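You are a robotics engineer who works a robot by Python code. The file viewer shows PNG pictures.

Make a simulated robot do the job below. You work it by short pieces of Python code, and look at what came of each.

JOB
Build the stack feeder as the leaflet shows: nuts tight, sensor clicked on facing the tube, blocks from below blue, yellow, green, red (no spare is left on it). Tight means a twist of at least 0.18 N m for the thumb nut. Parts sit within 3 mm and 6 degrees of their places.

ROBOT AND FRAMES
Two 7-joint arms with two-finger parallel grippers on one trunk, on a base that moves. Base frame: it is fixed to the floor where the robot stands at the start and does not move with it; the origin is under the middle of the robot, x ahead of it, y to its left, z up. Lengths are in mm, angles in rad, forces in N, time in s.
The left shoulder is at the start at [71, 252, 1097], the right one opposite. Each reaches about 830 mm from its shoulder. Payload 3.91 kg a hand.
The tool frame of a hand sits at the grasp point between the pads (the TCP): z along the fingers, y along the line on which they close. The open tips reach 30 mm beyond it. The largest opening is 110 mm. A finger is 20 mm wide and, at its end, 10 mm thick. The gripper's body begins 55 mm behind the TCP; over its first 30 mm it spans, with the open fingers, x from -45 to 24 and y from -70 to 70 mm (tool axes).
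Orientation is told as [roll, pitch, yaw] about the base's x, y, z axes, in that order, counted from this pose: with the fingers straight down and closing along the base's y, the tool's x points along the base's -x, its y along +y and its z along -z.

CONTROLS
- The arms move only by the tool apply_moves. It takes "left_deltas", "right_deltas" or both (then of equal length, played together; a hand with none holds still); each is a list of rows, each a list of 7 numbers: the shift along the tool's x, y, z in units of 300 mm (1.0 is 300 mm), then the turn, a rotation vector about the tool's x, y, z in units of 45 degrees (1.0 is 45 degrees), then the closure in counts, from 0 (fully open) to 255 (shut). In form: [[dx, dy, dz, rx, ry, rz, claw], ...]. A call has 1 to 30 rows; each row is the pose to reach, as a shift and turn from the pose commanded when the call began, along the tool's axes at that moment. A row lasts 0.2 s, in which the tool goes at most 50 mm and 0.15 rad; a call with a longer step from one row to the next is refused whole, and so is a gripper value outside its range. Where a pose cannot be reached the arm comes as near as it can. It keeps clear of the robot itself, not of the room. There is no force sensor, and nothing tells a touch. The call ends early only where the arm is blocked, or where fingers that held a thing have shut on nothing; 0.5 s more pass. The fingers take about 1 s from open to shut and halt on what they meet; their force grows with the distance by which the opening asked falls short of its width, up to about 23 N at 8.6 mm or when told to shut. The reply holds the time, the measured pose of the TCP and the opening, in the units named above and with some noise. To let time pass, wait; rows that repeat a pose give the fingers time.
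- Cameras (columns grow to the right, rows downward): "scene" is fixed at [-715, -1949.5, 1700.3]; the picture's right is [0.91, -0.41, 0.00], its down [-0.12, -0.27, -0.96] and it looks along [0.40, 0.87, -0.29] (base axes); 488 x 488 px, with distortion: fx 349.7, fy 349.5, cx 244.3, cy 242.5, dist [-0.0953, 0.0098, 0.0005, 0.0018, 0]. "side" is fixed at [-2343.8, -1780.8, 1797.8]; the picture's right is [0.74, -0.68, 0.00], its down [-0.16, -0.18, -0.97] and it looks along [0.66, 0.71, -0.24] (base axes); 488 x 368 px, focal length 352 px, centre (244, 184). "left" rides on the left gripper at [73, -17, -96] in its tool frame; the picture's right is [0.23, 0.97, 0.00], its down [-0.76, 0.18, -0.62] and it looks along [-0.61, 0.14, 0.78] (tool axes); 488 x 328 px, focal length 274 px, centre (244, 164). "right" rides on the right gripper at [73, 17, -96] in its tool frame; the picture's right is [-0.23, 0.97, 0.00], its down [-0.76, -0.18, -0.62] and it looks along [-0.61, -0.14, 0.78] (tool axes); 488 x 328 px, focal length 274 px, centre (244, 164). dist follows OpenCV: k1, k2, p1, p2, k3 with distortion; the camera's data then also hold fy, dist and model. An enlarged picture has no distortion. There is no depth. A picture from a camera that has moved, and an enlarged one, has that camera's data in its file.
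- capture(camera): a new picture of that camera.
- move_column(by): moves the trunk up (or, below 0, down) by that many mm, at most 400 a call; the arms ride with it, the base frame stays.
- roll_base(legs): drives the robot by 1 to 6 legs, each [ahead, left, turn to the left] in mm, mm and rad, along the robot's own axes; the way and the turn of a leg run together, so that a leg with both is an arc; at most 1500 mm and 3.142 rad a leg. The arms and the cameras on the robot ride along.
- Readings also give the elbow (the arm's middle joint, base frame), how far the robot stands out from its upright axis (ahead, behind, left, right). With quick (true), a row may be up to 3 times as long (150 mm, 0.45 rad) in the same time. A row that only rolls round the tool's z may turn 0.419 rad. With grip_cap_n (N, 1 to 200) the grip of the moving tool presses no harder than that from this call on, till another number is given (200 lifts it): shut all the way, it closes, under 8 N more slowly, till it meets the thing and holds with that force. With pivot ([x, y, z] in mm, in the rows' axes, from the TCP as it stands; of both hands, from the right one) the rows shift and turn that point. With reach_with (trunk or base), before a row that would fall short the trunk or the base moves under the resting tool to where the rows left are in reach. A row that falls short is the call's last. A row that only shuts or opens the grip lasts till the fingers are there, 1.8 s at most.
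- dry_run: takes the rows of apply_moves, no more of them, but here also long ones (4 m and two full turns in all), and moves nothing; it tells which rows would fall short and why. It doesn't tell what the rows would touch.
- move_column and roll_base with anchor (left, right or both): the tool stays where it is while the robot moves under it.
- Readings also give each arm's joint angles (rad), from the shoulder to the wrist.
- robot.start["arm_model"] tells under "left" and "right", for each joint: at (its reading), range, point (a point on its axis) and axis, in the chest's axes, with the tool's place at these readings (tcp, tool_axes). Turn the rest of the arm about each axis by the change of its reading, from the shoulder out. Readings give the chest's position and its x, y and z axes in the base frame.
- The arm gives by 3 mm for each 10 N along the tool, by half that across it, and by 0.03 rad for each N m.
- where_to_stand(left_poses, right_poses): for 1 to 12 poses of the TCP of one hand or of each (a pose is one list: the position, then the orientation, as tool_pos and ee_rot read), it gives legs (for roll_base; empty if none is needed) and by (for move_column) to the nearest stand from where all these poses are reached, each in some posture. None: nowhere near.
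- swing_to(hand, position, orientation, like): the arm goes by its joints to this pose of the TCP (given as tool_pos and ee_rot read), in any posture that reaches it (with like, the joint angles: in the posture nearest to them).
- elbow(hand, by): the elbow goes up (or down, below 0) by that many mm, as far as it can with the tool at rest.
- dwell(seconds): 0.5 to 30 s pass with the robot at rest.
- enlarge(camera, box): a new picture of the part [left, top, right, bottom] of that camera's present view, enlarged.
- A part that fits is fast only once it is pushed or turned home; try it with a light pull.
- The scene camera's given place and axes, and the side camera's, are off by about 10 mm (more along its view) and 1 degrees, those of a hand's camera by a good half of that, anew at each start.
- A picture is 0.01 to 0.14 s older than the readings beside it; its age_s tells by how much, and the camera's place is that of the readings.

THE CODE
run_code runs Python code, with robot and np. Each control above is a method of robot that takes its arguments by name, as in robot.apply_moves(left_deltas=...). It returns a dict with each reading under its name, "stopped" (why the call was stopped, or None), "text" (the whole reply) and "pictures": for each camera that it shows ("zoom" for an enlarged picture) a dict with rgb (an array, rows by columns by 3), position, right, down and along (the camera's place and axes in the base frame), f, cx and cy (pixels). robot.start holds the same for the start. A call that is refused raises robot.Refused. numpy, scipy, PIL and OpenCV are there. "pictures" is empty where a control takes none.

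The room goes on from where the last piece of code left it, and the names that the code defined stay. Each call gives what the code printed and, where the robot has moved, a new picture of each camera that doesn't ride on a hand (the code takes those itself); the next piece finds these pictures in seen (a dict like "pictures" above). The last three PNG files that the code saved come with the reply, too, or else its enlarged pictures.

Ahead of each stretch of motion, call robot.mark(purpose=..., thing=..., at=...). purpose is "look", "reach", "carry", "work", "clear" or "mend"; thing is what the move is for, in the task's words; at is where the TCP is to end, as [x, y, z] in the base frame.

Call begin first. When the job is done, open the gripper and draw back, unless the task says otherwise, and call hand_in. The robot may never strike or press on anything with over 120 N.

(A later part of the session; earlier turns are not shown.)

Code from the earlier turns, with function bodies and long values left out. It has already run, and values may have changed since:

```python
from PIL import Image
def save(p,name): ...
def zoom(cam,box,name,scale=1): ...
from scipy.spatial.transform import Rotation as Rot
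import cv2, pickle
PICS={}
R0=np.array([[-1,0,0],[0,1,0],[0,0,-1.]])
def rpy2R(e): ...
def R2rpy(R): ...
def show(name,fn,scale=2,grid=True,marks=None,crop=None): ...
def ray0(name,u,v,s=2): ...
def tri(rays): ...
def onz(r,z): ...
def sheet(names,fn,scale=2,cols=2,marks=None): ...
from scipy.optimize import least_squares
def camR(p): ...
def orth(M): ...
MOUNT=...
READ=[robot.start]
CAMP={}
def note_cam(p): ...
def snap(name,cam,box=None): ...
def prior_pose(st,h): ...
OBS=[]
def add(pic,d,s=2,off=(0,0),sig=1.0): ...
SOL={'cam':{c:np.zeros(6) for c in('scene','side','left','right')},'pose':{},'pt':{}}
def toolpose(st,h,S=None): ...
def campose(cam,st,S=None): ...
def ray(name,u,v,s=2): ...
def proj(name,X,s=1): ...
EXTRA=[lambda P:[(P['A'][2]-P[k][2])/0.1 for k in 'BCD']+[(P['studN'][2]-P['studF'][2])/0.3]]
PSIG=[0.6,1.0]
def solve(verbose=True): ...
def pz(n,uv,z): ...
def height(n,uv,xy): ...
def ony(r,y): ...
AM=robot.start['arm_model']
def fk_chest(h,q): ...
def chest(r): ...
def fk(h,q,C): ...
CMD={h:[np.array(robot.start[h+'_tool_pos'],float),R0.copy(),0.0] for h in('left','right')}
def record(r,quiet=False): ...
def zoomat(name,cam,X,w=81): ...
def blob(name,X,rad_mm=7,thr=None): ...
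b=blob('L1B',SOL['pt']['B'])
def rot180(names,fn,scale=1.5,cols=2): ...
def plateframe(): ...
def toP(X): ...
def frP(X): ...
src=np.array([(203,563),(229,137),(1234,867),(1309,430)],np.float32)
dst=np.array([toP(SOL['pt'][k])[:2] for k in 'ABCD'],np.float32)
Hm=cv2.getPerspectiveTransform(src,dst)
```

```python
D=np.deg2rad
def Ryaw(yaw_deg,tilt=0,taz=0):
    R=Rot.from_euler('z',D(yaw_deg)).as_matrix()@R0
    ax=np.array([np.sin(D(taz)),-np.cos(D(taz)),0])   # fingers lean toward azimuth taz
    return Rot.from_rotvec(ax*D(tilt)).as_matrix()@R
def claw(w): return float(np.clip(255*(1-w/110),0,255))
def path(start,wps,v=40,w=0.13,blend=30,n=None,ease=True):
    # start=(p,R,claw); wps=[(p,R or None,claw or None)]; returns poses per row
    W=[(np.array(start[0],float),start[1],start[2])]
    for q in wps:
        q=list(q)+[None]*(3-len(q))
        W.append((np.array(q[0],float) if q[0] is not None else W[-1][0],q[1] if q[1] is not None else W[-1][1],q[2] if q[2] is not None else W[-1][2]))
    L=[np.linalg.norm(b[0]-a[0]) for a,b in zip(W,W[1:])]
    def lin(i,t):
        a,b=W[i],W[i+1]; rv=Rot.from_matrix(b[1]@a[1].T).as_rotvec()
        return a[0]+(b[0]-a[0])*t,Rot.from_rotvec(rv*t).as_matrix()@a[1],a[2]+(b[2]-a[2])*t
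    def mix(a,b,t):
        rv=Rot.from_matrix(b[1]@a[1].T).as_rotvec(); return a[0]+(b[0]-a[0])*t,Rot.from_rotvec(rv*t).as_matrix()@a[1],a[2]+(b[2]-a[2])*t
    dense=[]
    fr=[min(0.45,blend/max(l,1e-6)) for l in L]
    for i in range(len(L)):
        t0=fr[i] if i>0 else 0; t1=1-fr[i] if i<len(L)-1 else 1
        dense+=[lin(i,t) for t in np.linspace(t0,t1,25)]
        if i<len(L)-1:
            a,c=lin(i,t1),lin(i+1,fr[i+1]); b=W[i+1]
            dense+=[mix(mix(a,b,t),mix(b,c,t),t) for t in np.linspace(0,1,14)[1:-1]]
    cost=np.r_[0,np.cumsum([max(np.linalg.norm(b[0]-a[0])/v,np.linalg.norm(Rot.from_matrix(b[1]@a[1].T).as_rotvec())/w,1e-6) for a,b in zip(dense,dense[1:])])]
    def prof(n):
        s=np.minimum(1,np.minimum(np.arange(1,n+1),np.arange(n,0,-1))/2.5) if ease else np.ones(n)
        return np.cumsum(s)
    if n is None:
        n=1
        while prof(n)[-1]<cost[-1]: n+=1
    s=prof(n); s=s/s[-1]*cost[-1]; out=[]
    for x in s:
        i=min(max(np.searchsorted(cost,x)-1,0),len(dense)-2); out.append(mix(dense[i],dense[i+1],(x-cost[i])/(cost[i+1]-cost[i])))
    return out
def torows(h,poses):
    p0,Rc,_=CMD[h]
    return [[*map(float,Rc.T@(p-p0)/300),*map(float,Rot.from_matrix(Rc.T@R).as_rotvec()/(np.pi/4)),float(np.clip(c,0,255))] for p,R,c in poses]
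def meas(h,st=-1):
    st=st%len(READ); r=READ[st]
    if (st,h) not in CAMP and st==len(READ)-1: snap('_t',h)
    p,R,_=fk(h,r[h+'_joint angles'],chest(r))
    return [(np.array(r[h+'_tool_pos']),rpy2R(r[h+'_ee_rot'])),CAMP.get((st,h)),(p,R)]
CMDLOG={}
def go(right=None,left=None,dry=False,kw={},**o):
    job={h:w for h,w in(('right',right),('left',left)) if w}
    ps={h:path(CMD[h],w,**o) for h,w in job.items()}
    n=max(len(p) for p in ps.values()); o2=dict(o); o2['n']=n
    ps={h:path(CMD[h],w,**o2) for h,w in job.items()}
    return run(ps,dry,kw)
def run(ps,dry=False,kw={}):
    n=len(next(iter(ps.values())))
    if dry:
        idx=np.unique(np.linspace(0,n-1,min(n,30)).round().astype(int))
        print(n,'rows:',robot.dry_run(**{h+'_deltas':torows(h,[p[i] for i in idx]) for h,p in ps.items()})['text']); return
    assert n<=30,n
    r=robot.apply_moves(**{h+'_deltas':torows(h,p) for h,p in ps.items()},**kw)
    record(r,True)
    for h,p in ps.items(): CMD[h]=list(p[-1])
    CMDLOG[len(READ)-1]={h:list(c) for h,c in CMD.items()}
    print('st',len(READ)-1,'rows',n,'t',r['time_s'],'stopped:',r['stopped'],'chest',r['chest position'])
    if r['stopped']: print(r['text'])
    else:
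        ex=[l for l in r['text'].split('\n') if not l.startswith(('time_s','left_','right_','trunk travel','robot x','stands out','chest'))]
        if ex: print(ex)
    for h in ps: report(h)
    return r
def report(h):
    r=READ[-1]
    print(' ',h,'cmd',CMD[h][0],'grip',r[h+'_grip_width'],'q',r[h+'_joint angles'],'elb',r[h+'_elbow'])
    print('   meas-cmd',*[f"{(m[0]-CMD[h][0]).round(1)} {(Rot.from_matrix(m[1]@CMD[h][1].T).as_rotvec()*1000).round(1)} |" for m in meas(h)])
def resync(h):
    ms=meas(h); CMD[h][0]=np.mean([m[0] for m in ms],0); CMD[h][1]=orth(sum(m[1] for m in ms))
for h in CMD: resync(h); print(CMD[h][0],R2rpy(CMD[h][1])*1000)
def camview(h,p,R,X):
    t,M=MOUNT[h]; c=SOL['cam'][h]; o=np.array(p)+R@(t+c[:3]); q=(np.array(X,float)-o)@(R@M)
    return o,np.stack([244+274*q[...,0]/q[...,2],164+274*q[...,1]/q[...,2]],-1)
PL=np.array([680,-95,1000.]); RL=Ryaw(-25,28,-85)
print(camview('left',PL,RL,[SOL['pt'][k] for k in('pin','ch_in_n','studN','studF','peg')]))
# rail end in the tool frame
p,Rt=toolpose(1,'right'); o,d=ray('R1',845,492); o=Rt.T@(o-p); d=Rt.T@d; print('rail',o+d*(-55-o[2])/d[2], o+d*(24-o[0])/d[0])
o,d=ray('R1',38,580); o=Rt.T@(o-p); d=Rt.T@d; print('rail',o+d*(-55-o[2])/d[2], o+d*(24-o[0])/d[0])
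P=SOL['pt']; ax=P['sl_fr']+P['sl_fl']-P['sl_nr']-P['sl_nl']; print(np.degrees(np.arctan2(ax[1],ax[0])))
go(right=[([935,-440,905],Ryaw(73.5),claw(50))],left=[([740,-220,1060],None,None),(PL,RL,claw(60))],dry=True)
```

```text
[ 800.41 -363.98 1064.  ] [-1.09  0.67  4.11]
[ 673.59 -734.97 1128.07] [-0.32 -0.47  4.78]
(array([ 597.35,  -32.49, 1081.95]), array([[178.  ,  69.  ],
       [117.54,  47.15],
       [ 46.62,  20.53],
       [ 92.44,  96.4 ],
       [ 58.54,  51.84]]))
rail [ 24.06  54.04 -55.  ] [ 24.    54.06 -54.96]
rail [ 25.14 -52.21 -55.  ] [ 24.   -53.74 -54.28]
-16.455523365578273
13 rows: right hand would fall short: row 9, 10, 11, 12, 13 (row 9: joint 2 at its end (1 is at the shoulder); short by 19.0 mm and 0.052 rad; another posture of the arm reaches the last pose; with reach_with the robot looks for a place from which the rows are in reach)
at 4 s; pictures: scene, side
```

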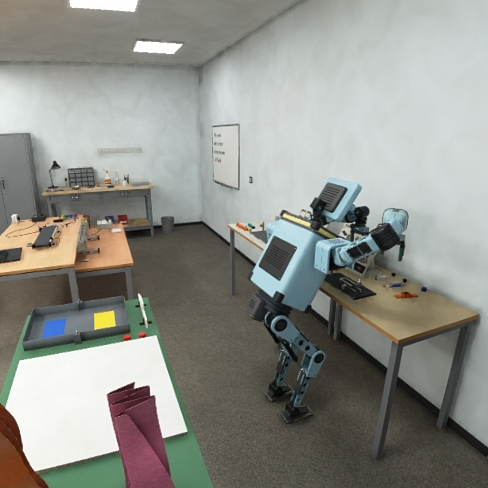

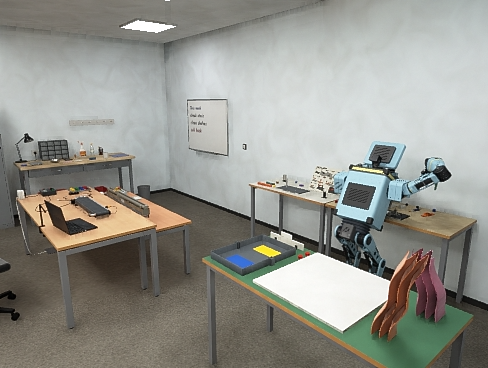

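```python
def ik(h,p,R,q0,C=None,ez=None,wq=0.5):
    C=C or chest(READ[-1]); rg=np.array(AM[h]['range']); q0=np.array(q0,float)
    def f(q):
        a,B,pts=fk(h,q,C)
        r=list(a-p)+list(300*Rot.from_matrix(B@R.T).as_rotvec())+list(wq*(q-q0))
        if ez is not None: r.append(0.1*(pts[3][2]-ez))
        return r
    s=least_squares(f,np.clip(q0,rg[:,0]+.02,rg[:,1]-.02),bounds=(rg[:,0]+.01,rg[:,1]-.01))
    return s.x,np.linalg.norm(s.fun[:6]),fk(h,s.x,C)[2][3]
qn=np.array([2.0,0.5,-1.3,1.2,1.75,-1.8,0.5])
for nm,p,y in [('via',[850,-500,990],-16.5),('slider',[941,-422,854],-16.5),('slplace',[691,-386,866],-92.6),('cyl',[955,-550,830],-17),('cylpl',[694,-310,875],87.4),('br',[916,-680,835],-19),('brpl',[688,-459,875],-2.6),('studN',[632,-456,885],0)]:
    for ez in (1000,1070,1140):
        q,e,el=ik('right',np.array(p,float),Ryaw(y),qn,ez=ez); print(nm,ez,q,round(e,1),el)
q1,e,el=ik('right',np.array([850,-500,990.]),Ryaw(-16.5),qn,ez=1120); q0=np.array(READ[-1]['right_joint angles'])
for t in np.linspace(0,1,11):
    a,B,pts=fk('right',q0+(q1-q0)*t,chest(READ[-1])); print(round(t,1),a,B[:,2],pts[3],pts[5])
```

```text
via 1000 [ 1.92  0.41 -1.08  1.63  1.42 -2.    1.43] 0.7 [ 706.6  -744.23 1056.07]
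via 1070 [ 1.97  0.44 -1.15  1.63  1.47 -1.95  1.44] 0.0 [ 706.09 -749.91 1070.05]
via 1140 [ 2.23  0.49 -1.51  1.63  1.7  -1.69  1.44] 0.0 [ 698.04 -765.61 1139.96]
slider 1000 [ 1.76  0.05 -1.07  1.    1.02 -1.76  1.1 ] 0.0 [ 712.93 -625.24 1000.21]
slider 1070 [ 2.02  0.11 -1.61  1.    1.53 -1.49  1.18] 0.0 [ 726.24 -642.08 1069.94]
slider 1140 [ 2.27  0.03 -2.15  1.    2.06 -1.21  1.12] 0.0 [ 724.25 -619.73 1139.67]
slplace 1000 [ 2.86 -0.18 -2.42  2.01  2.33 -0.55  2.99] 3.6 [ 641.33 -556.09 1306.11]
slplace 1070 [ 2.87 -0.18 -2.42  2.01  2.34 -0.55  2.99] 2.8 [ 640.18 -555.16 1307.11]
slplace 1140 [ 2.87 -0.18 -2.42  2.02  2.34 -0.54  2.99] 2.0 [ 639.06 -554.27 1308.07]
cyl 1000 [ 1.75  0.35 -1.17  1.13  1.16 -1.67  0.99] 0.0 [ 700.71 -723.7  1000.12]
cyl 1070 [ 2.02  0.39 -1.69  1.13  1.57 -1.41  1.04] 0.0 [ 711.7  -733.14 1069.91]
cyl 1140 [ 2.28  0.29 -2.23  1.13  2.03 -1.13  0.97] 0.0 [ 717.1  -705.91 1139.67]
cylpl 1000 [ 1.78  0.02 -1.38  1.8   1.3  -1.81  0.2 ] 0.0 [ 712.12 -611.17 1000.06]
cylpl 1070 [ 2.02  0.04 -1.59  1.8   1.49 -1.56  0.25] 0.0 [ 725.78 -616.93 1069.97]
cylpl 1140 [ 2.24  0.01 -1.8   1.8   1.67 -1.32  0.24] 0.0 [ 723.45 -607.93 1139.89]
br 1000 [ 1.68  0.71 -1.11  1.39  1.23 -1.68  0.93] 0.0 [ 647.36 -829.82 1000.09]
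br 1070 [ 2.    0.75 -1.64  1.39  1.53 -1.43  0.98] 0.0 [ 656.09 -840.17 1069.92]
br 1140 [ 2.31  0.67 -2.16  1.39  1.84 -1.16  0.95] 0.0 [ 667.23 -822.02 1139.76]
brpl 1000 [ 1.75  0.48 -1.34  2.2   1.36 -1.8   1.71] 0.0 [ 687.56 -760.72 1000.01]
brpl 1070 [ 2.01  0.5  -1.59  2.2   1.47 -1.56  1.75] 0.0 [ 699.13 -767.39 1069.95]
brpl 1140 [ 2.26  0.47 -1.84  2.2   1.58 -1.32  1.76] 0.0 [ 701.14 -758.11 1139.89]
studN 1000 [ 1.76  0.44 -1.35  2.36  1.4  -1.83  1.87] 0.0 [ 692.16 -749.3  1000.01]
studN 1070 [ 2.01  0.46 -1.58  2.36  1.49 -1.6   1.9 ] 0.0 [ 703.73 -756.15 1069.96]
studN 1140 [ 2.25  0.44 -1.8   2.36  1.56 -1.36  1.91] 0.0 [ 704.66 -748.86 1139.9 ]
0.0 [ 674.97 -734.69 1127.97] [-0. -0. -1.] [ 422.89 -909.57 1285.91] [ 675.17 -734.55 1317.93]
0.1 [ 680.07 -778.76 1114.88] [ 0.05  0.13 -0.99] [ 401.84 -939.05 1236.58] [ 670.66 -802.64 1303.1 ]
0.2 [ 689.06 -806.22 1088.63] [ 0.08  0.25 -0.97] [ 397.84 -958.71 1182.06] [ 673.73 -853.39 1272.  ]
0.3 [ 705.65 -813.23 1055.4 ] [ 0.09  0.36 -0.93] [ 411.61 -967.77 1128.54] [ 689.3  -881.28 1232.  ]
0.4 [ 729.97 -798.78 1022.47] [ 0.06  0.44 -0.89] [ 441.66 -965.93 1082.14] [ 717.97 -883.22 1192.21]
0.5 [ 758.96 -764.84  995.93] [ 0.02  0.5  -0.87] [ 484.51 -953.35 1048.05] [ 755.9  -858.95 1160.92]
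0.6 [ 787.84 -715.92  979.14] [-0.04  0.5  -0.86] [ 535.15 -930.65 1029.92] [ 796.09 -810.95 1143.41]
0.7 [ 812.24 -658.36  972.27] [-0.1   0.45 -0.89] [ 587.71 -898.86 1029.42] [ 830.53 -744.13 1140.77]
0.8 [ 829.9  -599.15  973.26] [-0.12  0.35 -0.93] [ 636.22 -859.33 1046.13] [ 852.55 -665.12 1149.95]
0.9 [ 841.47 -544.76  979.55] [-0.09  0.19 -0.98] [ 675.35 -813.66 1077.64] [ 858.81 -581.32 1165.16]
1.0 [ 850. -500.  990.] [-0.  0. -1.] [ 701.06 -763.55 1119.98] [ 850.11 -499.95 1179.96]
at 4 s; pictures: none, as the robot has not moved
```

```python
PL=np.array([680,-100,995.]); RL=Ryaw(-25,32,-88)
go(left=[([745,-230,1050],None,None),(PL,RL,claw(60))],dry=True)
robot.mark(purpose='reach',thing='tube (wait above it, clear of the right hand)',at=PL.tolist())
go(left=[(PL,RL,claw(60))])
pv=np.array([885,-505,950.]); Rv=Ryaw(73.5)
q1,e,el=ik('right',pv,Rv,qn,ez=1100); print(q1,e,el)
robot.mark(purpose='reach',thing='pusher',at=[941,-422,854])
r=record(robot.swing_to(hand='right',position=pv.tolist(),orientation=R2rpy(Rv).tolist(),like=q1.tolist()))
CMD['right']=[pv,Rv,0.]; report('right'); report('left')
snap('R3','right');snap('L3','left'); show('R3','a.png');show('L3','b.png')
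```

```text
11 rows: every row is in reach
st 2 rows 10 t 6.7 stopped: None chest [374.9, -383.7, 1107.0]
["left joints allow a turn about the tool's z of: [0.175, -5.76]"]
  left cmd [ 680. -100.  995.] grip 59.6 q [1.885, 1.484, -1.133, 2.283, -1.063, 1.339, -2.782] elb [447.9, 196.2, 1097.6]
   meas-cmd [0.2 0.7 2.9] [ 2.4 -2.   0.7] | [0.2 0.8 1.9] [-0.  -0.   0.9] | [1.4 1.4 2. ] [ 3.2 -0.2  1.1] |
[ 2.09  0.45 -1.44  1.49  1.56 -1.7  -0.24] 0.0007669758622231197 [ 705.97 -753.23 1099.98]
t 11.1 stopped: None
left [680.0, -99.5, 997.9] [-0.505, -0.246, -0.373] 59.6 q [1.887, 1.484, -1.131, 2.285, -1.063, 1.339, -2.78] elb [447.7, 200.3, 1094.9]
right [885.4, -506.1, 949.7] [-0.001, 0.004, 1.282] 110.1 q [2.091, 0.449, -1.435, 1.489, 1.555, -1.709, -0.239] elb [707.3, -753.1, 1099.4]
base [318.2, -382.1, 0.006] chest [374.9, -383.7, 1106.4]
  right cmd [ 885. -505.  950.] grip 110.1 q [2.091, 0.449, -1.435, 1.489, 1.555, -1.709, -0.239] elb [707.3, -753.1, 1099.4]
   meas-cmd [ 0.4 -1.1 -0.3] [-4.1  0.2 -0.8] | [-2.6 -0.1  0.1] [-2.1  1.7 -0.9] | [ 0.6 -0.1 -0.2] [-4.8  1.1 -1.2] |
  left cmd [ 680. -100.  995.] grip 59.6 q [1.887, 1.484, -1.131, 2.285, -1.063, 1.339, -2.78] elb [447.7, 200.3, 1094.9]
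   meas-cmd [0.  0.5 2.9] [ 1.6 -3.9  0.7] | [-0.   0.6  2. ] [-0.3 -1.5  1. ] | [1.1 1.  2.2] [ 3.4 -2.5  1. ] |
at 11 s; pictures: scene, side, a.png, b.png
```

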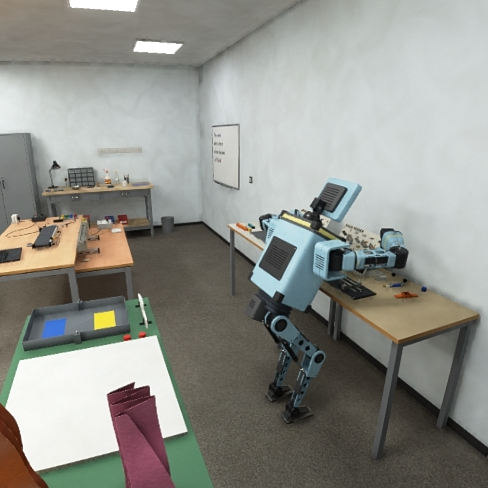

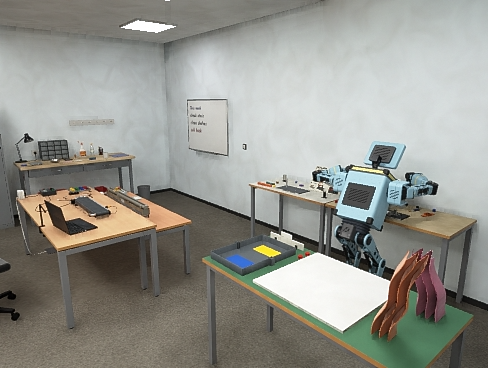

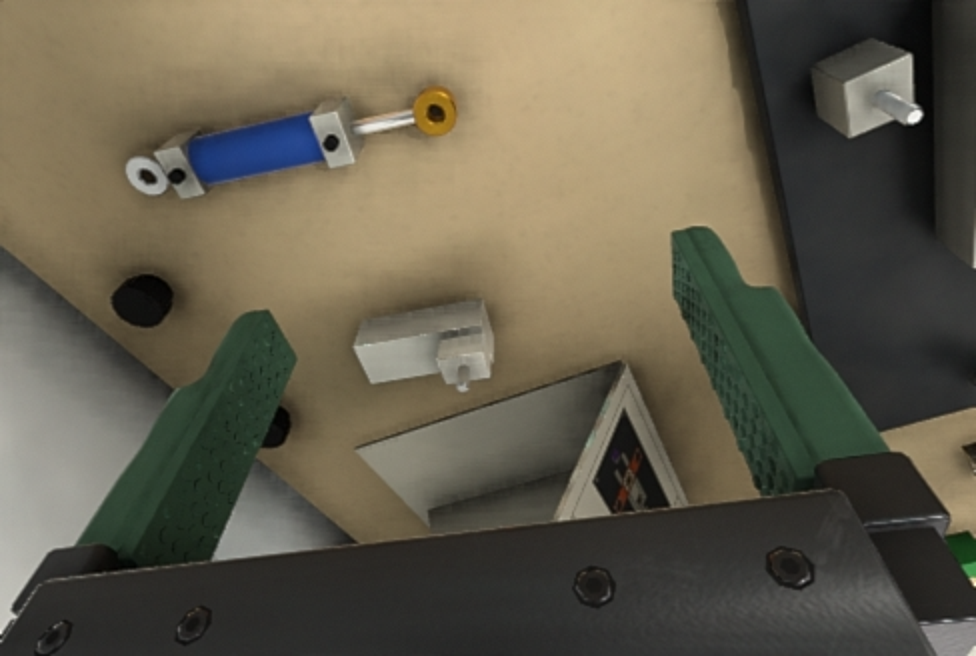

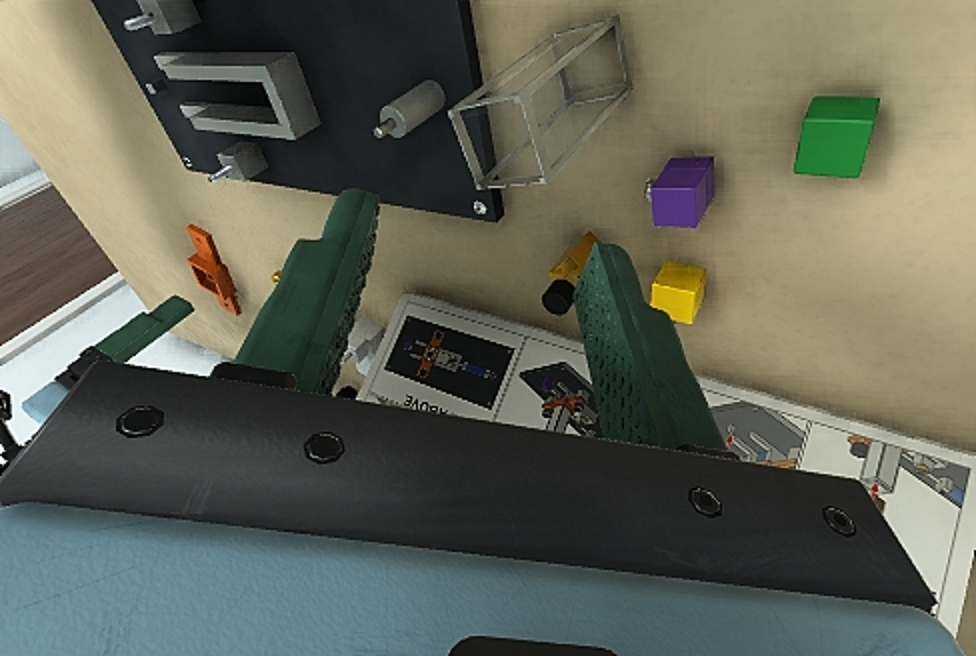

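```python
P=SOL['pt']
zoomat('R3s','right',P['bs_fr'],90); snap('R3c','right',[150,35,240,96]); snap('R3d','right',[55,50,145,111]); zoomat('R3f','right',P['studF']-[0,0,20],81)
sheet(['R3s','R3c','R3d','R3f'],'a.png',1.5)
snap('L3a','left',[50,0,170,81]); snap('L3b','left',[80,50,161,105]); snap('L3c','left',[175,45,275,112]); snap('L3t','left',[195,0,345,101])
sheet(['L3a','L3b','L3c','L3t'],'b.png',1.5)
snap('L3e','left',[300,68,381,123]); snap('L3g','left',[378,40,459,95]); snap('L3y','left',[265,110,360,174]); snap('R3n','right',[30,120,111,175])
sheet(['L3e','L3g','L3y','R3n'],'c.png',1.5)
```

```text
at 11 s; pictures: a.png, b.png, c.png
```

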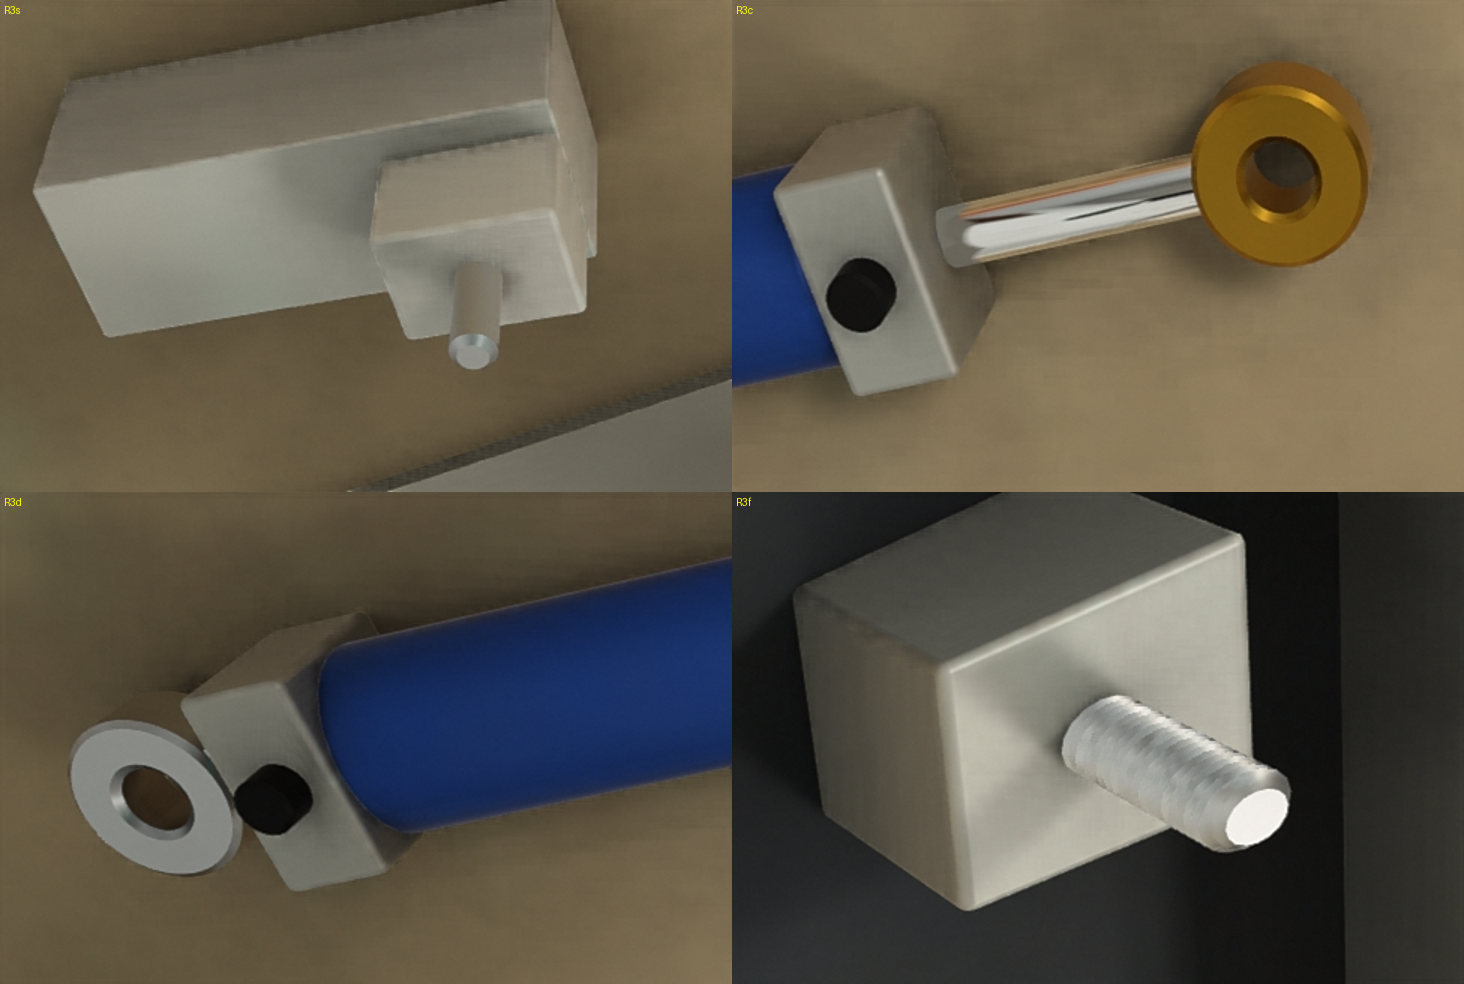

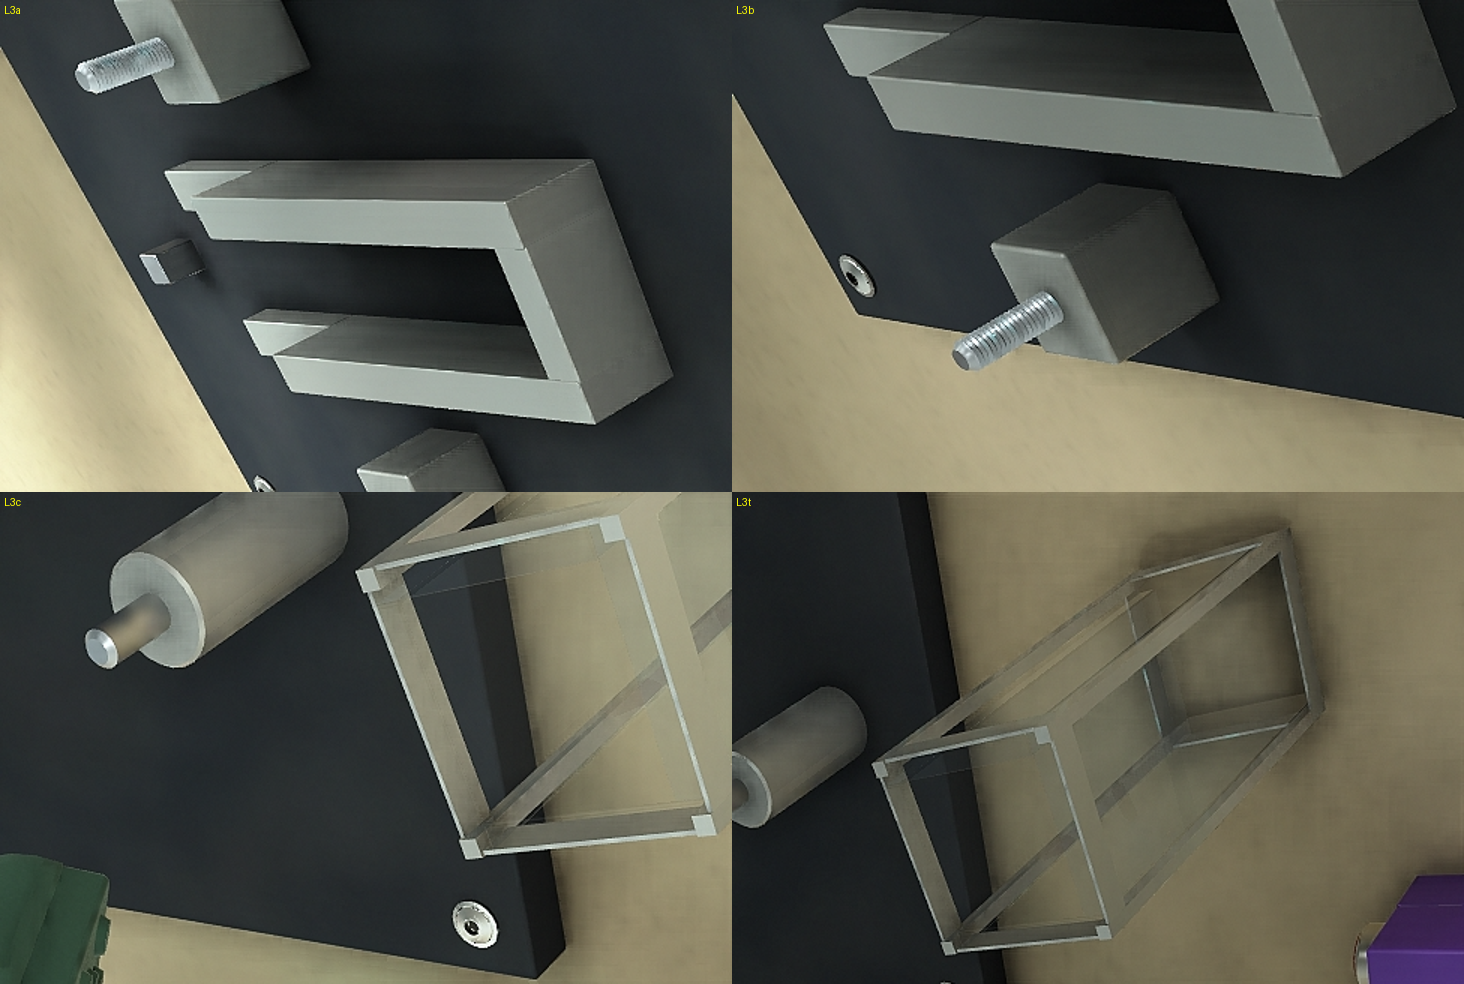

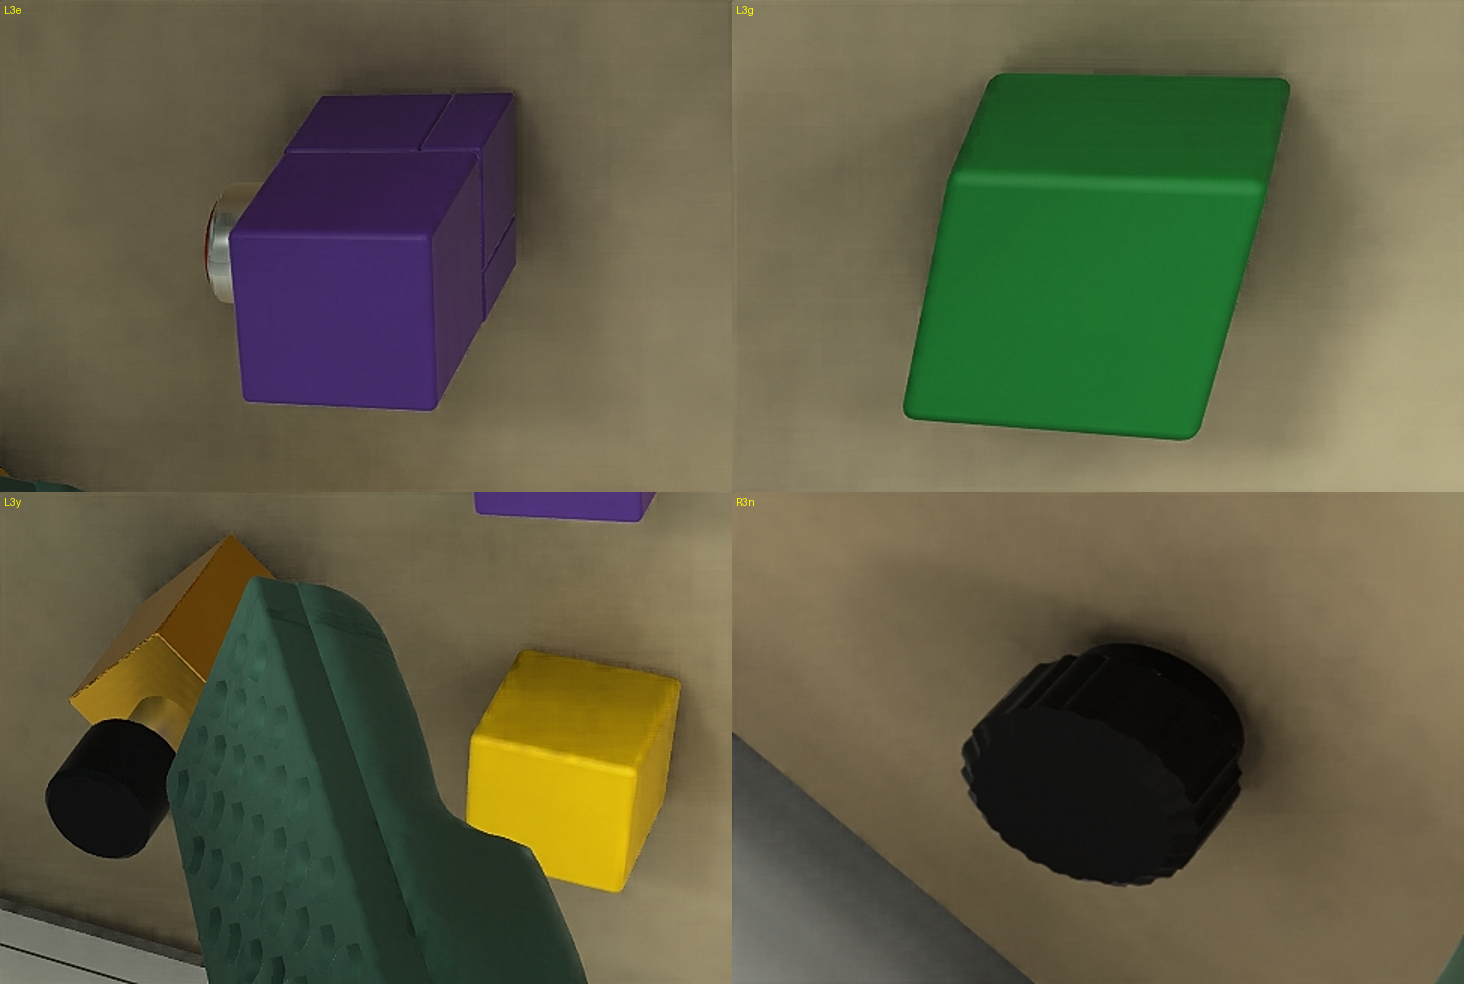

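```python
Q1,Q2,Q3,Q4=(0,0),(732,0),(0,492),(732,492)
add('R3s',{'slpin':(473,357),'sl_fr':(33,190),'sl_fl':(107,338),'sl_nr':(547,100),'sl_nl':(596,257),'bs_nr':(552,209),'bs_nl':(586,312),'bs_fr':(375,239)},1.5,Q1,1.3)
add('R3c',{'geye':(1279,182),'cb_nr':(882,169),'cb_nl':(957,375),'cb_fr':(776,192),'cb_fl':(858,397)},1.5,Q2,1.3)
add('L1c',{'cb_nr':(993,291),'cb_nl':(1124,350),'cb_fr':(978,345),'cb_fl':(1112,404)},1.5,Q2,1.3)
add('R3d',{'seye':(151,802)},1.5,Q3); add('s2',{'seye':(523,414)})
add('R3f',{'studF':(1256,817),'pF_a':(947,668),'pF_b':(1243,535),'pF_c':(967,911)},1.5,Q4,1.5)
add('R1p',{'pF_a':(557,761),'pF_b':(580,667),'pF_d':(679,650)},1.5,Q3)
add('L3a',{'studN':(84,79),'peg':(153,269),'ch_in_n':(496,249),'ch_in_f':(548,379),'ch_out_n':(506,203),'ch_out_f':(595,424),'ce_out_n':(192,198),'ce_in_n':(212,239),'ce_in_f':(272,355),'ce_out_f':(291,391)},1.5,Q1,0.8)
add('L3b',{'D':(856,276),'studF':(961,358),'ce_in_f':(867,76),'ce_out_f':(894,129),'ch_in_f':(1274,111),'ch_out_f':(1341,177),'pF_b':(991,245),'pF_d':(1065,255),'pF_c':(1119,364)},1.5,Q2)
add('L3c',{'pin':(97,649),'B':(475,924),'tb_a':(356,571),'tb_b':(618,516),'tb_c':(718,835),'tb_d':(466,860)},1.5,Q3)
add('s1',{'tb_b':(95,226),'tb_c':(137,215),'tb_d':(184,233),'tb_a':(139,243)})
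add('L3e',{'sens':(336,324),'se_a':(229,234),'se_b':(433,236),'se_c':(438,411),'se_d':(243,401)},1.5,Q1,1.5)
add('L1e',{'se_a':(1272,660),'se_b':(1420,690),'se_c':(1305,861),'se_d':(1163,832)},1.5,Q4,1.5)
add('L3g',{'green':(1077,314)},1.5,Q2,2); add('R3n',{'nut2':(1072,793)},1.5,Q4,3)
CH=['ch_in_n','ch_in_f','ch_out_n','ch_out_f','ce_out_n','ce_in_n','ce_in_f','ce_out_f']
def samez(ks,s): return lambda P:[(P[k][2]-np.mean([P[j][2] for j in ks]))/s for k in ks]
EXTRA+= [samez(CH,0.1),samez(['sl_fr','sl_fl','sl_nr','sl_nl'],0.15),samez(['geye','seye'],0.1),samez(['tb_a','tb_b','tb_c','tb_d'],0.1),samez(['se_a','se_b','se_c','se_d','sens'],0.2),samez(['pF_a','pF_b','pF_c','pF_d'],0.15)]
solve(); P=SOL['pt']
print(plateframe())
for k in ['A','B','C','D','pin','studN','studF','peg']+CH: print(k,toP(P[k]))
print('eyes',np.linalg.norm(P['geye']-P['seye']))
```

```text
rms 0.49 big: []
scene [-10.51  -1.1    9.55  -1.76   8.71   3.44] [4.27 4.43 4.09 1.84 1.9  1.74]
side [ 0.97 -2.5   4.8  10.44  1.01  3.46] [6.98 7.45 8.45 2.15 2.1  2.47]
left [ 5.2  -1.59 -9.09 -9.57 10.88 -2.16] [0.39 0.37 0.44 1.94 1.69 1.43]
right [11.66 10.31  3.45 -1.63 -9.4  -8.83] [0.35 0.33 0.41 1.75 1.57 1.35]
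(0, 'left') [ 0.28 -0.3   0.25 -0.14 -0.48 -0.33]
(0, 'right') [ 0.05 -0.22 -0.08 -0.05  0.1  -0.3 ]
(1, 'left') [-0.88  0.04 -0.03  0.18  0.28  0.27]
(1, 'right') [ 0.49  0.16  0.11  0.35 -0.14 -0.25]
(3, 'left') [-0.35  0.54 -0.68  0.35  0.15  0.05]
(3, 'right') [ 0.33 -0.23  0.36 -0.03 -0.26  0.06]
A [ 624.04 -232.03  811.02] [0.66 0.58 0.66]
B [ 771.82 -238.59  811.02] [0.58 0.51 0.66]
C [ 608.82 -569.26  811.03] [0.76 0.69 0.67]
D [ 756.1  -576.28  811.01] [0.67 0.58 0.67]
pin [ 696.69 -254.62  863.71] [0.54 0.62 0.72]
studN [ 631.32 -456.1   857.13] [0.54 0.69 0.63]
studF [ 743.24 -461.5   857.03] [0.54 0.51 0.61]
peg [ 683.31 -544.04  822.  ] [0.65 0.81 0.77]
green [717.12 -40.71 822.88] [0.84 0.66 1.17]
red [668.16 110.66 825.38] [2.   1.62 2.06]
sens [ 746.2  -102.89  831.24] [0.67 0.6  0.69]
slpin [ 940.95 -422.01  851.5 ] [0.71 0.59 0.85]
sl_fr [ 992.4  -451.76  822.03] [0.82 0.61 0.89]
sl_fl [1000.28 -425.4   822.04] [0.84 0.63 0.89]
sl_nr [ 925.77 -432.08  822.02] [0.69 0.57 0.88]
sl_nl [ 933.23 -405.83  822.04] [0.7  0.59 0.89]
sl_nrb [ 925.81 -432.04  798.84] [0.84 0.6  1.12]
sl_nlb [ 933.62 -406.15  797.76] [0.87 0.62 1.16]
bs_nr [ 927.13 -427.44  837.52] [0.69 0.58 0.88]
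bs_nl [ 931.85 -410.67  837.81] [0.71 0.59 0.9 ]
bs_fr [ 948.97 -433.86  837.99] [0.75 0.6  0.92]
geye [ 890.92 -529.82  813.43] [0.66 0.55 0.88]
bhN [ 862.43 -661.48  805.77] [1.06 0.67 1.23]
bhF [ 968.66 -697.66  805.67] [1.67 0.79 1.64]
ch_in_n [ 677.13 -371.97  836.15] [0.54 0.61 0.61]
ch_in_f [ 705.88 -373.63  836.17] [0.52 0.54 0.61]
ch_out_n [ 667.81 -361.43  836.18] [0.52 0.57 0.61]
ch_out_f [ 716.18 -364.05  836.2 ] [0.53 0.53 0.61]
ce_out_n [ 662.31 -479.01  836.16] [0.58 0.69 0.61]
ce_in_n [ 672.   -480.1   836.18] [0.59 0.69 0.61]
ce_in_f [ 701.13 -481.67  836.17] [0.55 0.54 0.61]
ce_out_f [ 710.71 -482.03  836.21] [0.56 0.54 0.61]
nut1 [1090.2  -417.93  816.43] [1.74 0.9  1.51]
nut2 [1080.83 -523.94  815.  ] [1.44 0.8  1.34]
cb_nr [ 923.05 -551.32  819.63] [0.77 0.58 1.11]
cb_nl [ 929.5  -531.09  819.65] [0.77 0.58 1.07]
cb_fr [ 933.65 -554.77  819.81] [0.81 0.59 1.14]
cb_fl [ 940.55 -534.15  818.98] [0.8  0.59 1.09]
seye [1017.08 -570.02  813.41] [0.95 0.69 0.89]
pF_a [ 753.26 -472.74  836.05] [0.57 0.52 0.64]
pF_b [ 732.27 -471.88  835.97] [0.56 0.51 0.63]
pF_c [ 754.55 -451.42  835.97] [0.56 0.55 0.63]
pF_d [ 733.24 -450.19  835.97] [0.57 0.56 0.63]
tb_a [ 670.99 -174.81  897.93] [0.54 0.68 0.77]
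tb_b [ 665.38 -140.16  897.92] [0.55 0.61 0.77]
tb_c [ 700.02 -134.14  897.92] [0.62 0.6  0.77]
tb_d [ 705.98 -169.16  897.92] [0.62 0.67 0.77]
se_a [ 736.1  -114.64  831.35] [0.65 0.59 0.69]
se_b [734.64 -92.89 831.21] [0.67 0.61 0.69]
se_c [756.16 -91.54 831.21] [0.69 0.62 0.69]
se_d [ 757.46 -113.28  831.35] [0.67 0.6  0.69]
(array([ 687.28, -458.8 ,    0.  ]), np.float64(-0.04586109478982162))
A [-73.57 223.64 811.02]
B [ 74.36 223.85 811.02]
C [ -73.31 -113.94  811.03]
D [  74.13 -114.21  811.01]
pin [  0.04 204.4  863.71]
studN [-56.03   0.13 857.13]
studF [ 56.03  -0.13 857.03]
peg [ -0.06 -85.34 822.  ]
ch_in_n [-14.12  86.28 836.15]
ch_in_f [ 14.67  85.94 836.17]
ch_out_n [-23.92  96.38 836.18]
ch_out_f [ 24.52  95.97 836.2 ]
ce_out_n [-24.02 -21.33 836.16]
ce_in_n [-14.29 -21.98 836.18]
ce_in_f [ 14.88 -22.22 836.17]
ce_out_f [ 24.47 -22.13 836.21]
eyes 132.40826113575443
at 11 s; pictures: none, as the robot has not moved
```

```python
zoomat('S3','scene',[900,-480,980],90)
p,Rt=toolpose(3,'right')
mk=[proj('S3',p+np.array([0,0,z])) for z in (-30,0,55,85,135,190)]
mk+=[proj('S3',p+np.array([60*np.cos(a),60*np.sin(a),170])) for a in np.linspace(0,6.28,24)]
show('S3','a.png',2,marks=mk)
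print(tri([ray('s4',925,288),ray('d1',733,55)]),onz(ray('R3',624,361),799),onz(ray('L1',473,172),800))
```

```text
(array([1027.91, -362.07, 1061.46]), [0.0, 0.0]) [ 874.5  -352.17  799.  ] [ 875.9  -352.56  800.  ]
at 11 s; pictures: a.png
```

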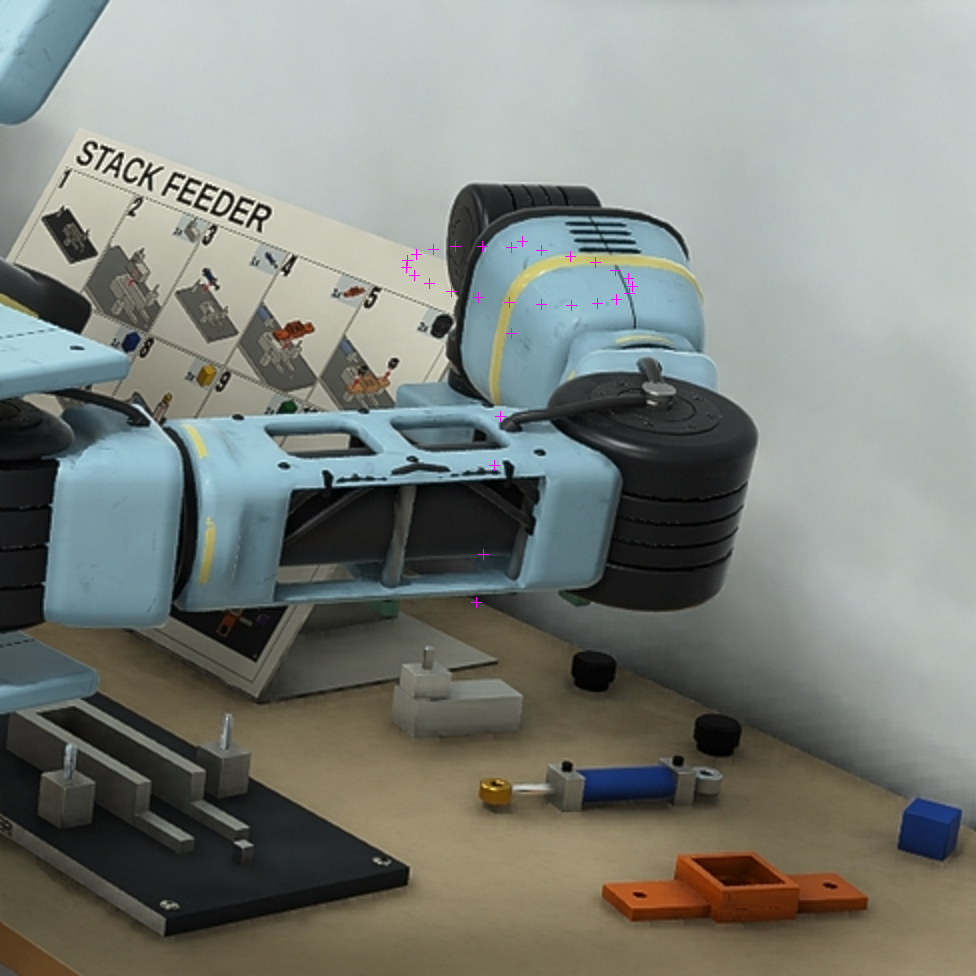

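```python
Rs=Ryaw(73.6)
robot.mark(purpose='reach',thing='pusher',at=[941,-422,855.5])
go(right=[([939.5,-427,888],Rs,claw(44))],v=35)
snap('R4','right'); zoomat('R4s','right',P['bs_fr']+[5,3,-5],150)
def mk(n,ks): return [proj(n,SOL['pt'][k] if isinstance(k,str) else k) for k in ks]
show('R4','a.png'); show('R4s','b.png',2,marks=mk('R4s',['slpin','sl_fr','sl_fl','sl_nr','sl_nl','bs_nr','bs_nl','bs_fr']))
```

```text
st 4 rows 5 t 12.5 stopped: None chest [375.0, -383.5, 1106.4]
["right joints allow a turn about the tool's z of: [3.316, -2.618]"]
  right cmd [ 939.5 -427.   888. ] grip 43.8 q [2.012, 0.131, -1.473, 1.03, 1.456, -1.606, -0.384] elb [724.7, -648.7, 1070.8]
   meas-cmd [1.7 0.2 0. ] [-4.1  0.2 -2.6] | [-2.5  1.  -0.2] [-1.1  1.9 -3.1] | [ 1.4 -0.   0.2] [-2.4  2.2 -3.4] |
at 12 s; pictures: scene, side, a.png, b.png
```

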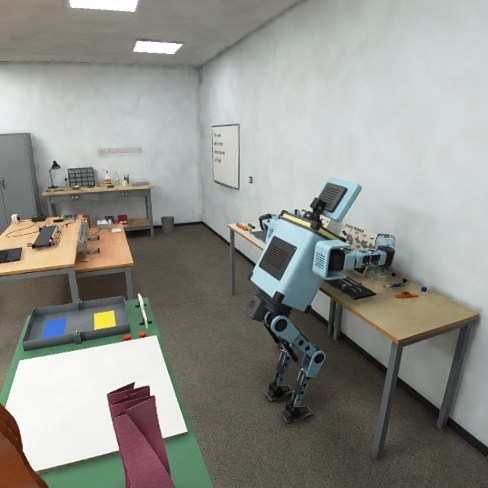

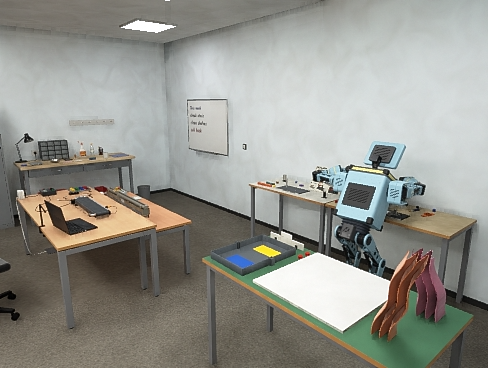

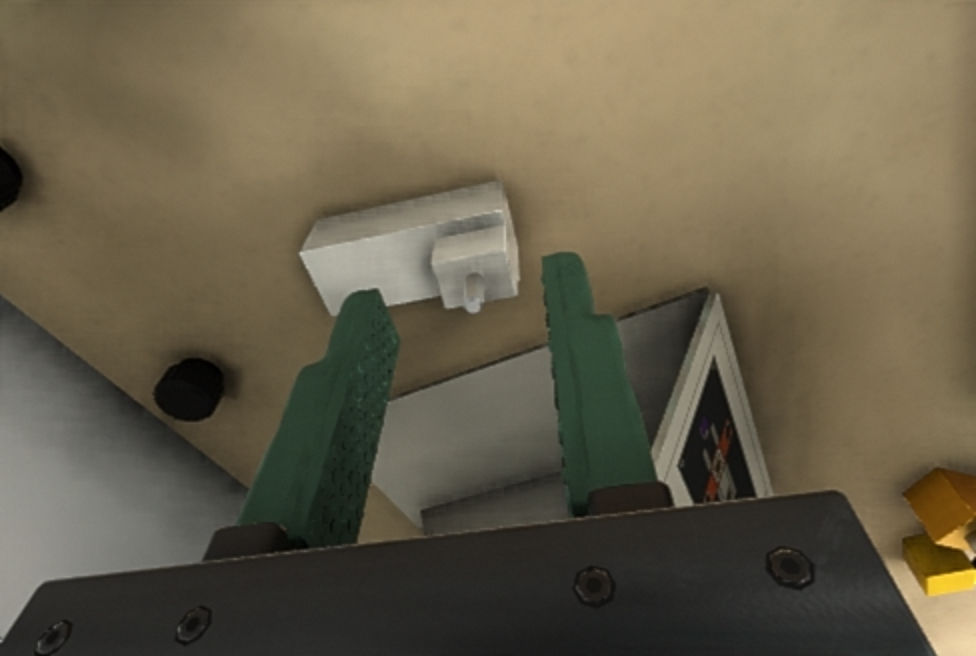

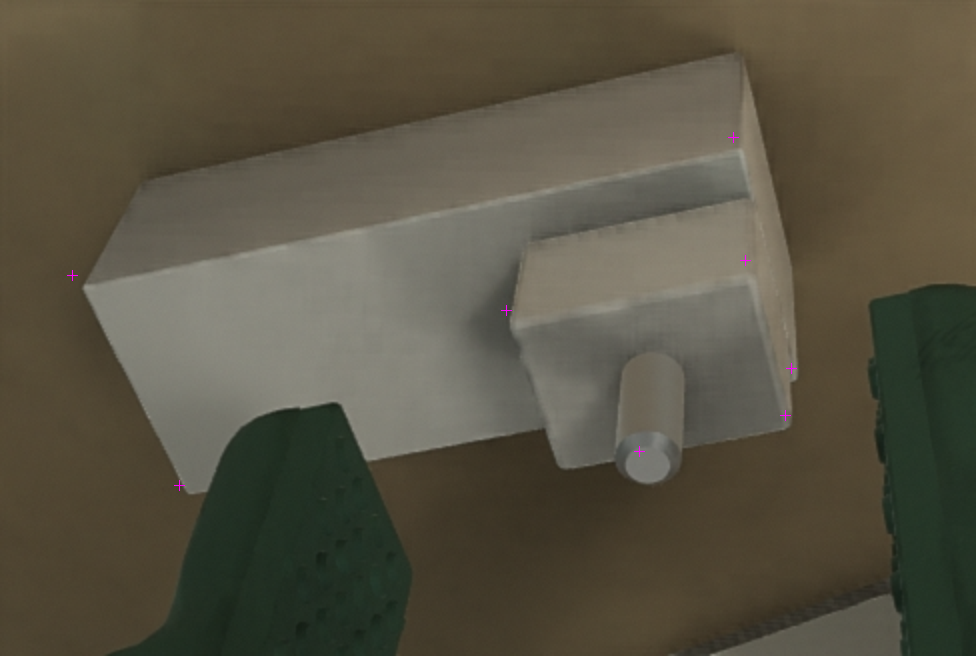

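```python
add('R4s',{'slpin':(648,466),'sl_fr':(83,287),'sl_fl':(189,495),'sl_nr':(742,152),'sl_nl':(798,380),'bs_nr':(750,276),'bs_nl':(789,429),'bs_fr':(516,327),'sl_nrb':(741,52)},2,Q1,1.0)
add('R4s',{('T','right',10,-21.9,30):(341,401),('T','right',-10,-21.9,30):(413,574),('T','right',10,21.9,30):(868,299)},2,Q1,1.5)
zoomat('R4n','right',P['nut1'],81); show('R4n','a.png')
PSIG[:]=[1.0,1.5]
solve(False); P=SOL['pt']
def cmp(st,h):
    p,R=toolpose(st,h); ms=meas(h,st)
    if st in CMDLOG: ms=ms+[CMDLOG[st][h][:2]]
    print(st,h,'vision',p,'others-vision',*[f"{(m[0]-p).round(1)} {(Rot.from_matrix(m[1]@R.T).as_rotvec()*1000).round(1)} |" for m in ms])
for st,h in SOL['pose']: cmp(st,h)
def intool(X,h='right',st=-1):
    p,R=toolpose(st%len(READ),h); return (np.asarray(X)-p)@R
for k in ['slpin','sl_fr','sl_fl','sl_nr','sl_nl']: print(k,P[k],intool(P[k]))
print(SOL['cam'])
```

```text
rms 0.51 big: []
0 left vision [ 479.88   18.18 1065.1 ] others-vision [ 0.7  0.6 -0.3] [0.  0.1 0.1] | [-1.1  0.2  0. ] [-0.   0.6  1. ] | [-0.3  0.1 -1. ] [-0.8  4.  -0.7] |
0 right vision [ 352.   -352.15 1128.02] others-vision [0.6 1.  0.8] [0. 0. 0.] | [-0.7 -0.3 -0.4] [-0.1 -0.5  1. ] | [ 0.8  0.2 -0.2] [-0.5  2.3  1.4] |
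1 left vision [ 799.49 -363.52 1063.83] others-vision [ 0.6 -0.4  0.1] [ 0.   0.8 -0.2] | [ 1.3 -0.6 -0.1] [-0.5 -1.3 -1.1] | [ 0.8 -0.4  0.5] [ 0.3  1.9 -2. ] |
1 right vision [ 673.71 -734.67 1128.26] others-vision [0.3 0.1 1.1] [-1.3  1.  -0.6] | [-1.9 -1.  -1.4] [ 0.1 -1.   1.3] | [ 1.3 -0.  -0.3] [-0.7  1.5 -0.3] |
3 left vision [679.49 -98.65 996.56] others-vision [ 0.5 -0.9  1.3] [ 0.7 -1.3 -0.2] | [ 0.5 -0.8  0.4] [-1.2  1.1  0.1] | [ 1.6 -0.3  0.7] [2.5 0.1 0.1] |
3 right vision [ 884.49 -505.49  950.36] others-vision [ 0.9 -0.6 -0.7] [-1.1 -0.6  0.1] | [-2.1  0.4 -0.3] [ 0.9  0.9 -0. ] | [ 1.1  0.4 -0.5] [-1.8  0.2 -0.3] |
4 right vision [ 939.01 -427.68  888.1 ] others-vision [ 2.2  0.9 -0.1] [-1.5 -0.4  0.2] | [-2.   1.7 -0.3] [ 1.5  1.3 -0.4] | [1.9 0.7 0.1] [ 0.2  1.6 -0.7] | [ 0.5  0.7 -0.1] [ 2.6 -0.6  2.7] |
slpin [ 941.1  -421.31  851.51] [-6.8  -0.18 36.56]
sl_fr [ 992.5  -451.03  822.05] [  6.96 -57.91  66.08]
sl_fl [1000.35 -424.64  822.06] [-20.57 -57.91  65.99]
sl_nr [ 925.87 -431.39  822.05] [ 7.12 11.56 66.07]
sl_nl [ 933.32 -405.19  822.05] [-20.12  11.88  65.99]
{'scene': array([-8.63, -0.73,  9.69, -1.7 ,  7.83,  2.98]), 'side': array([ 2.97, -2.16,  4.8 , 10.43,  0.37,  3.13]), 'left': array([ 5.16, -1.68, -8.96, -9.96, 11.48, -2.96]), 'right': array([ 11.48,  10.24,   3.61,  -1.93,  -8.55, -10.03])}
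at 12 s; pictures: a.png
```

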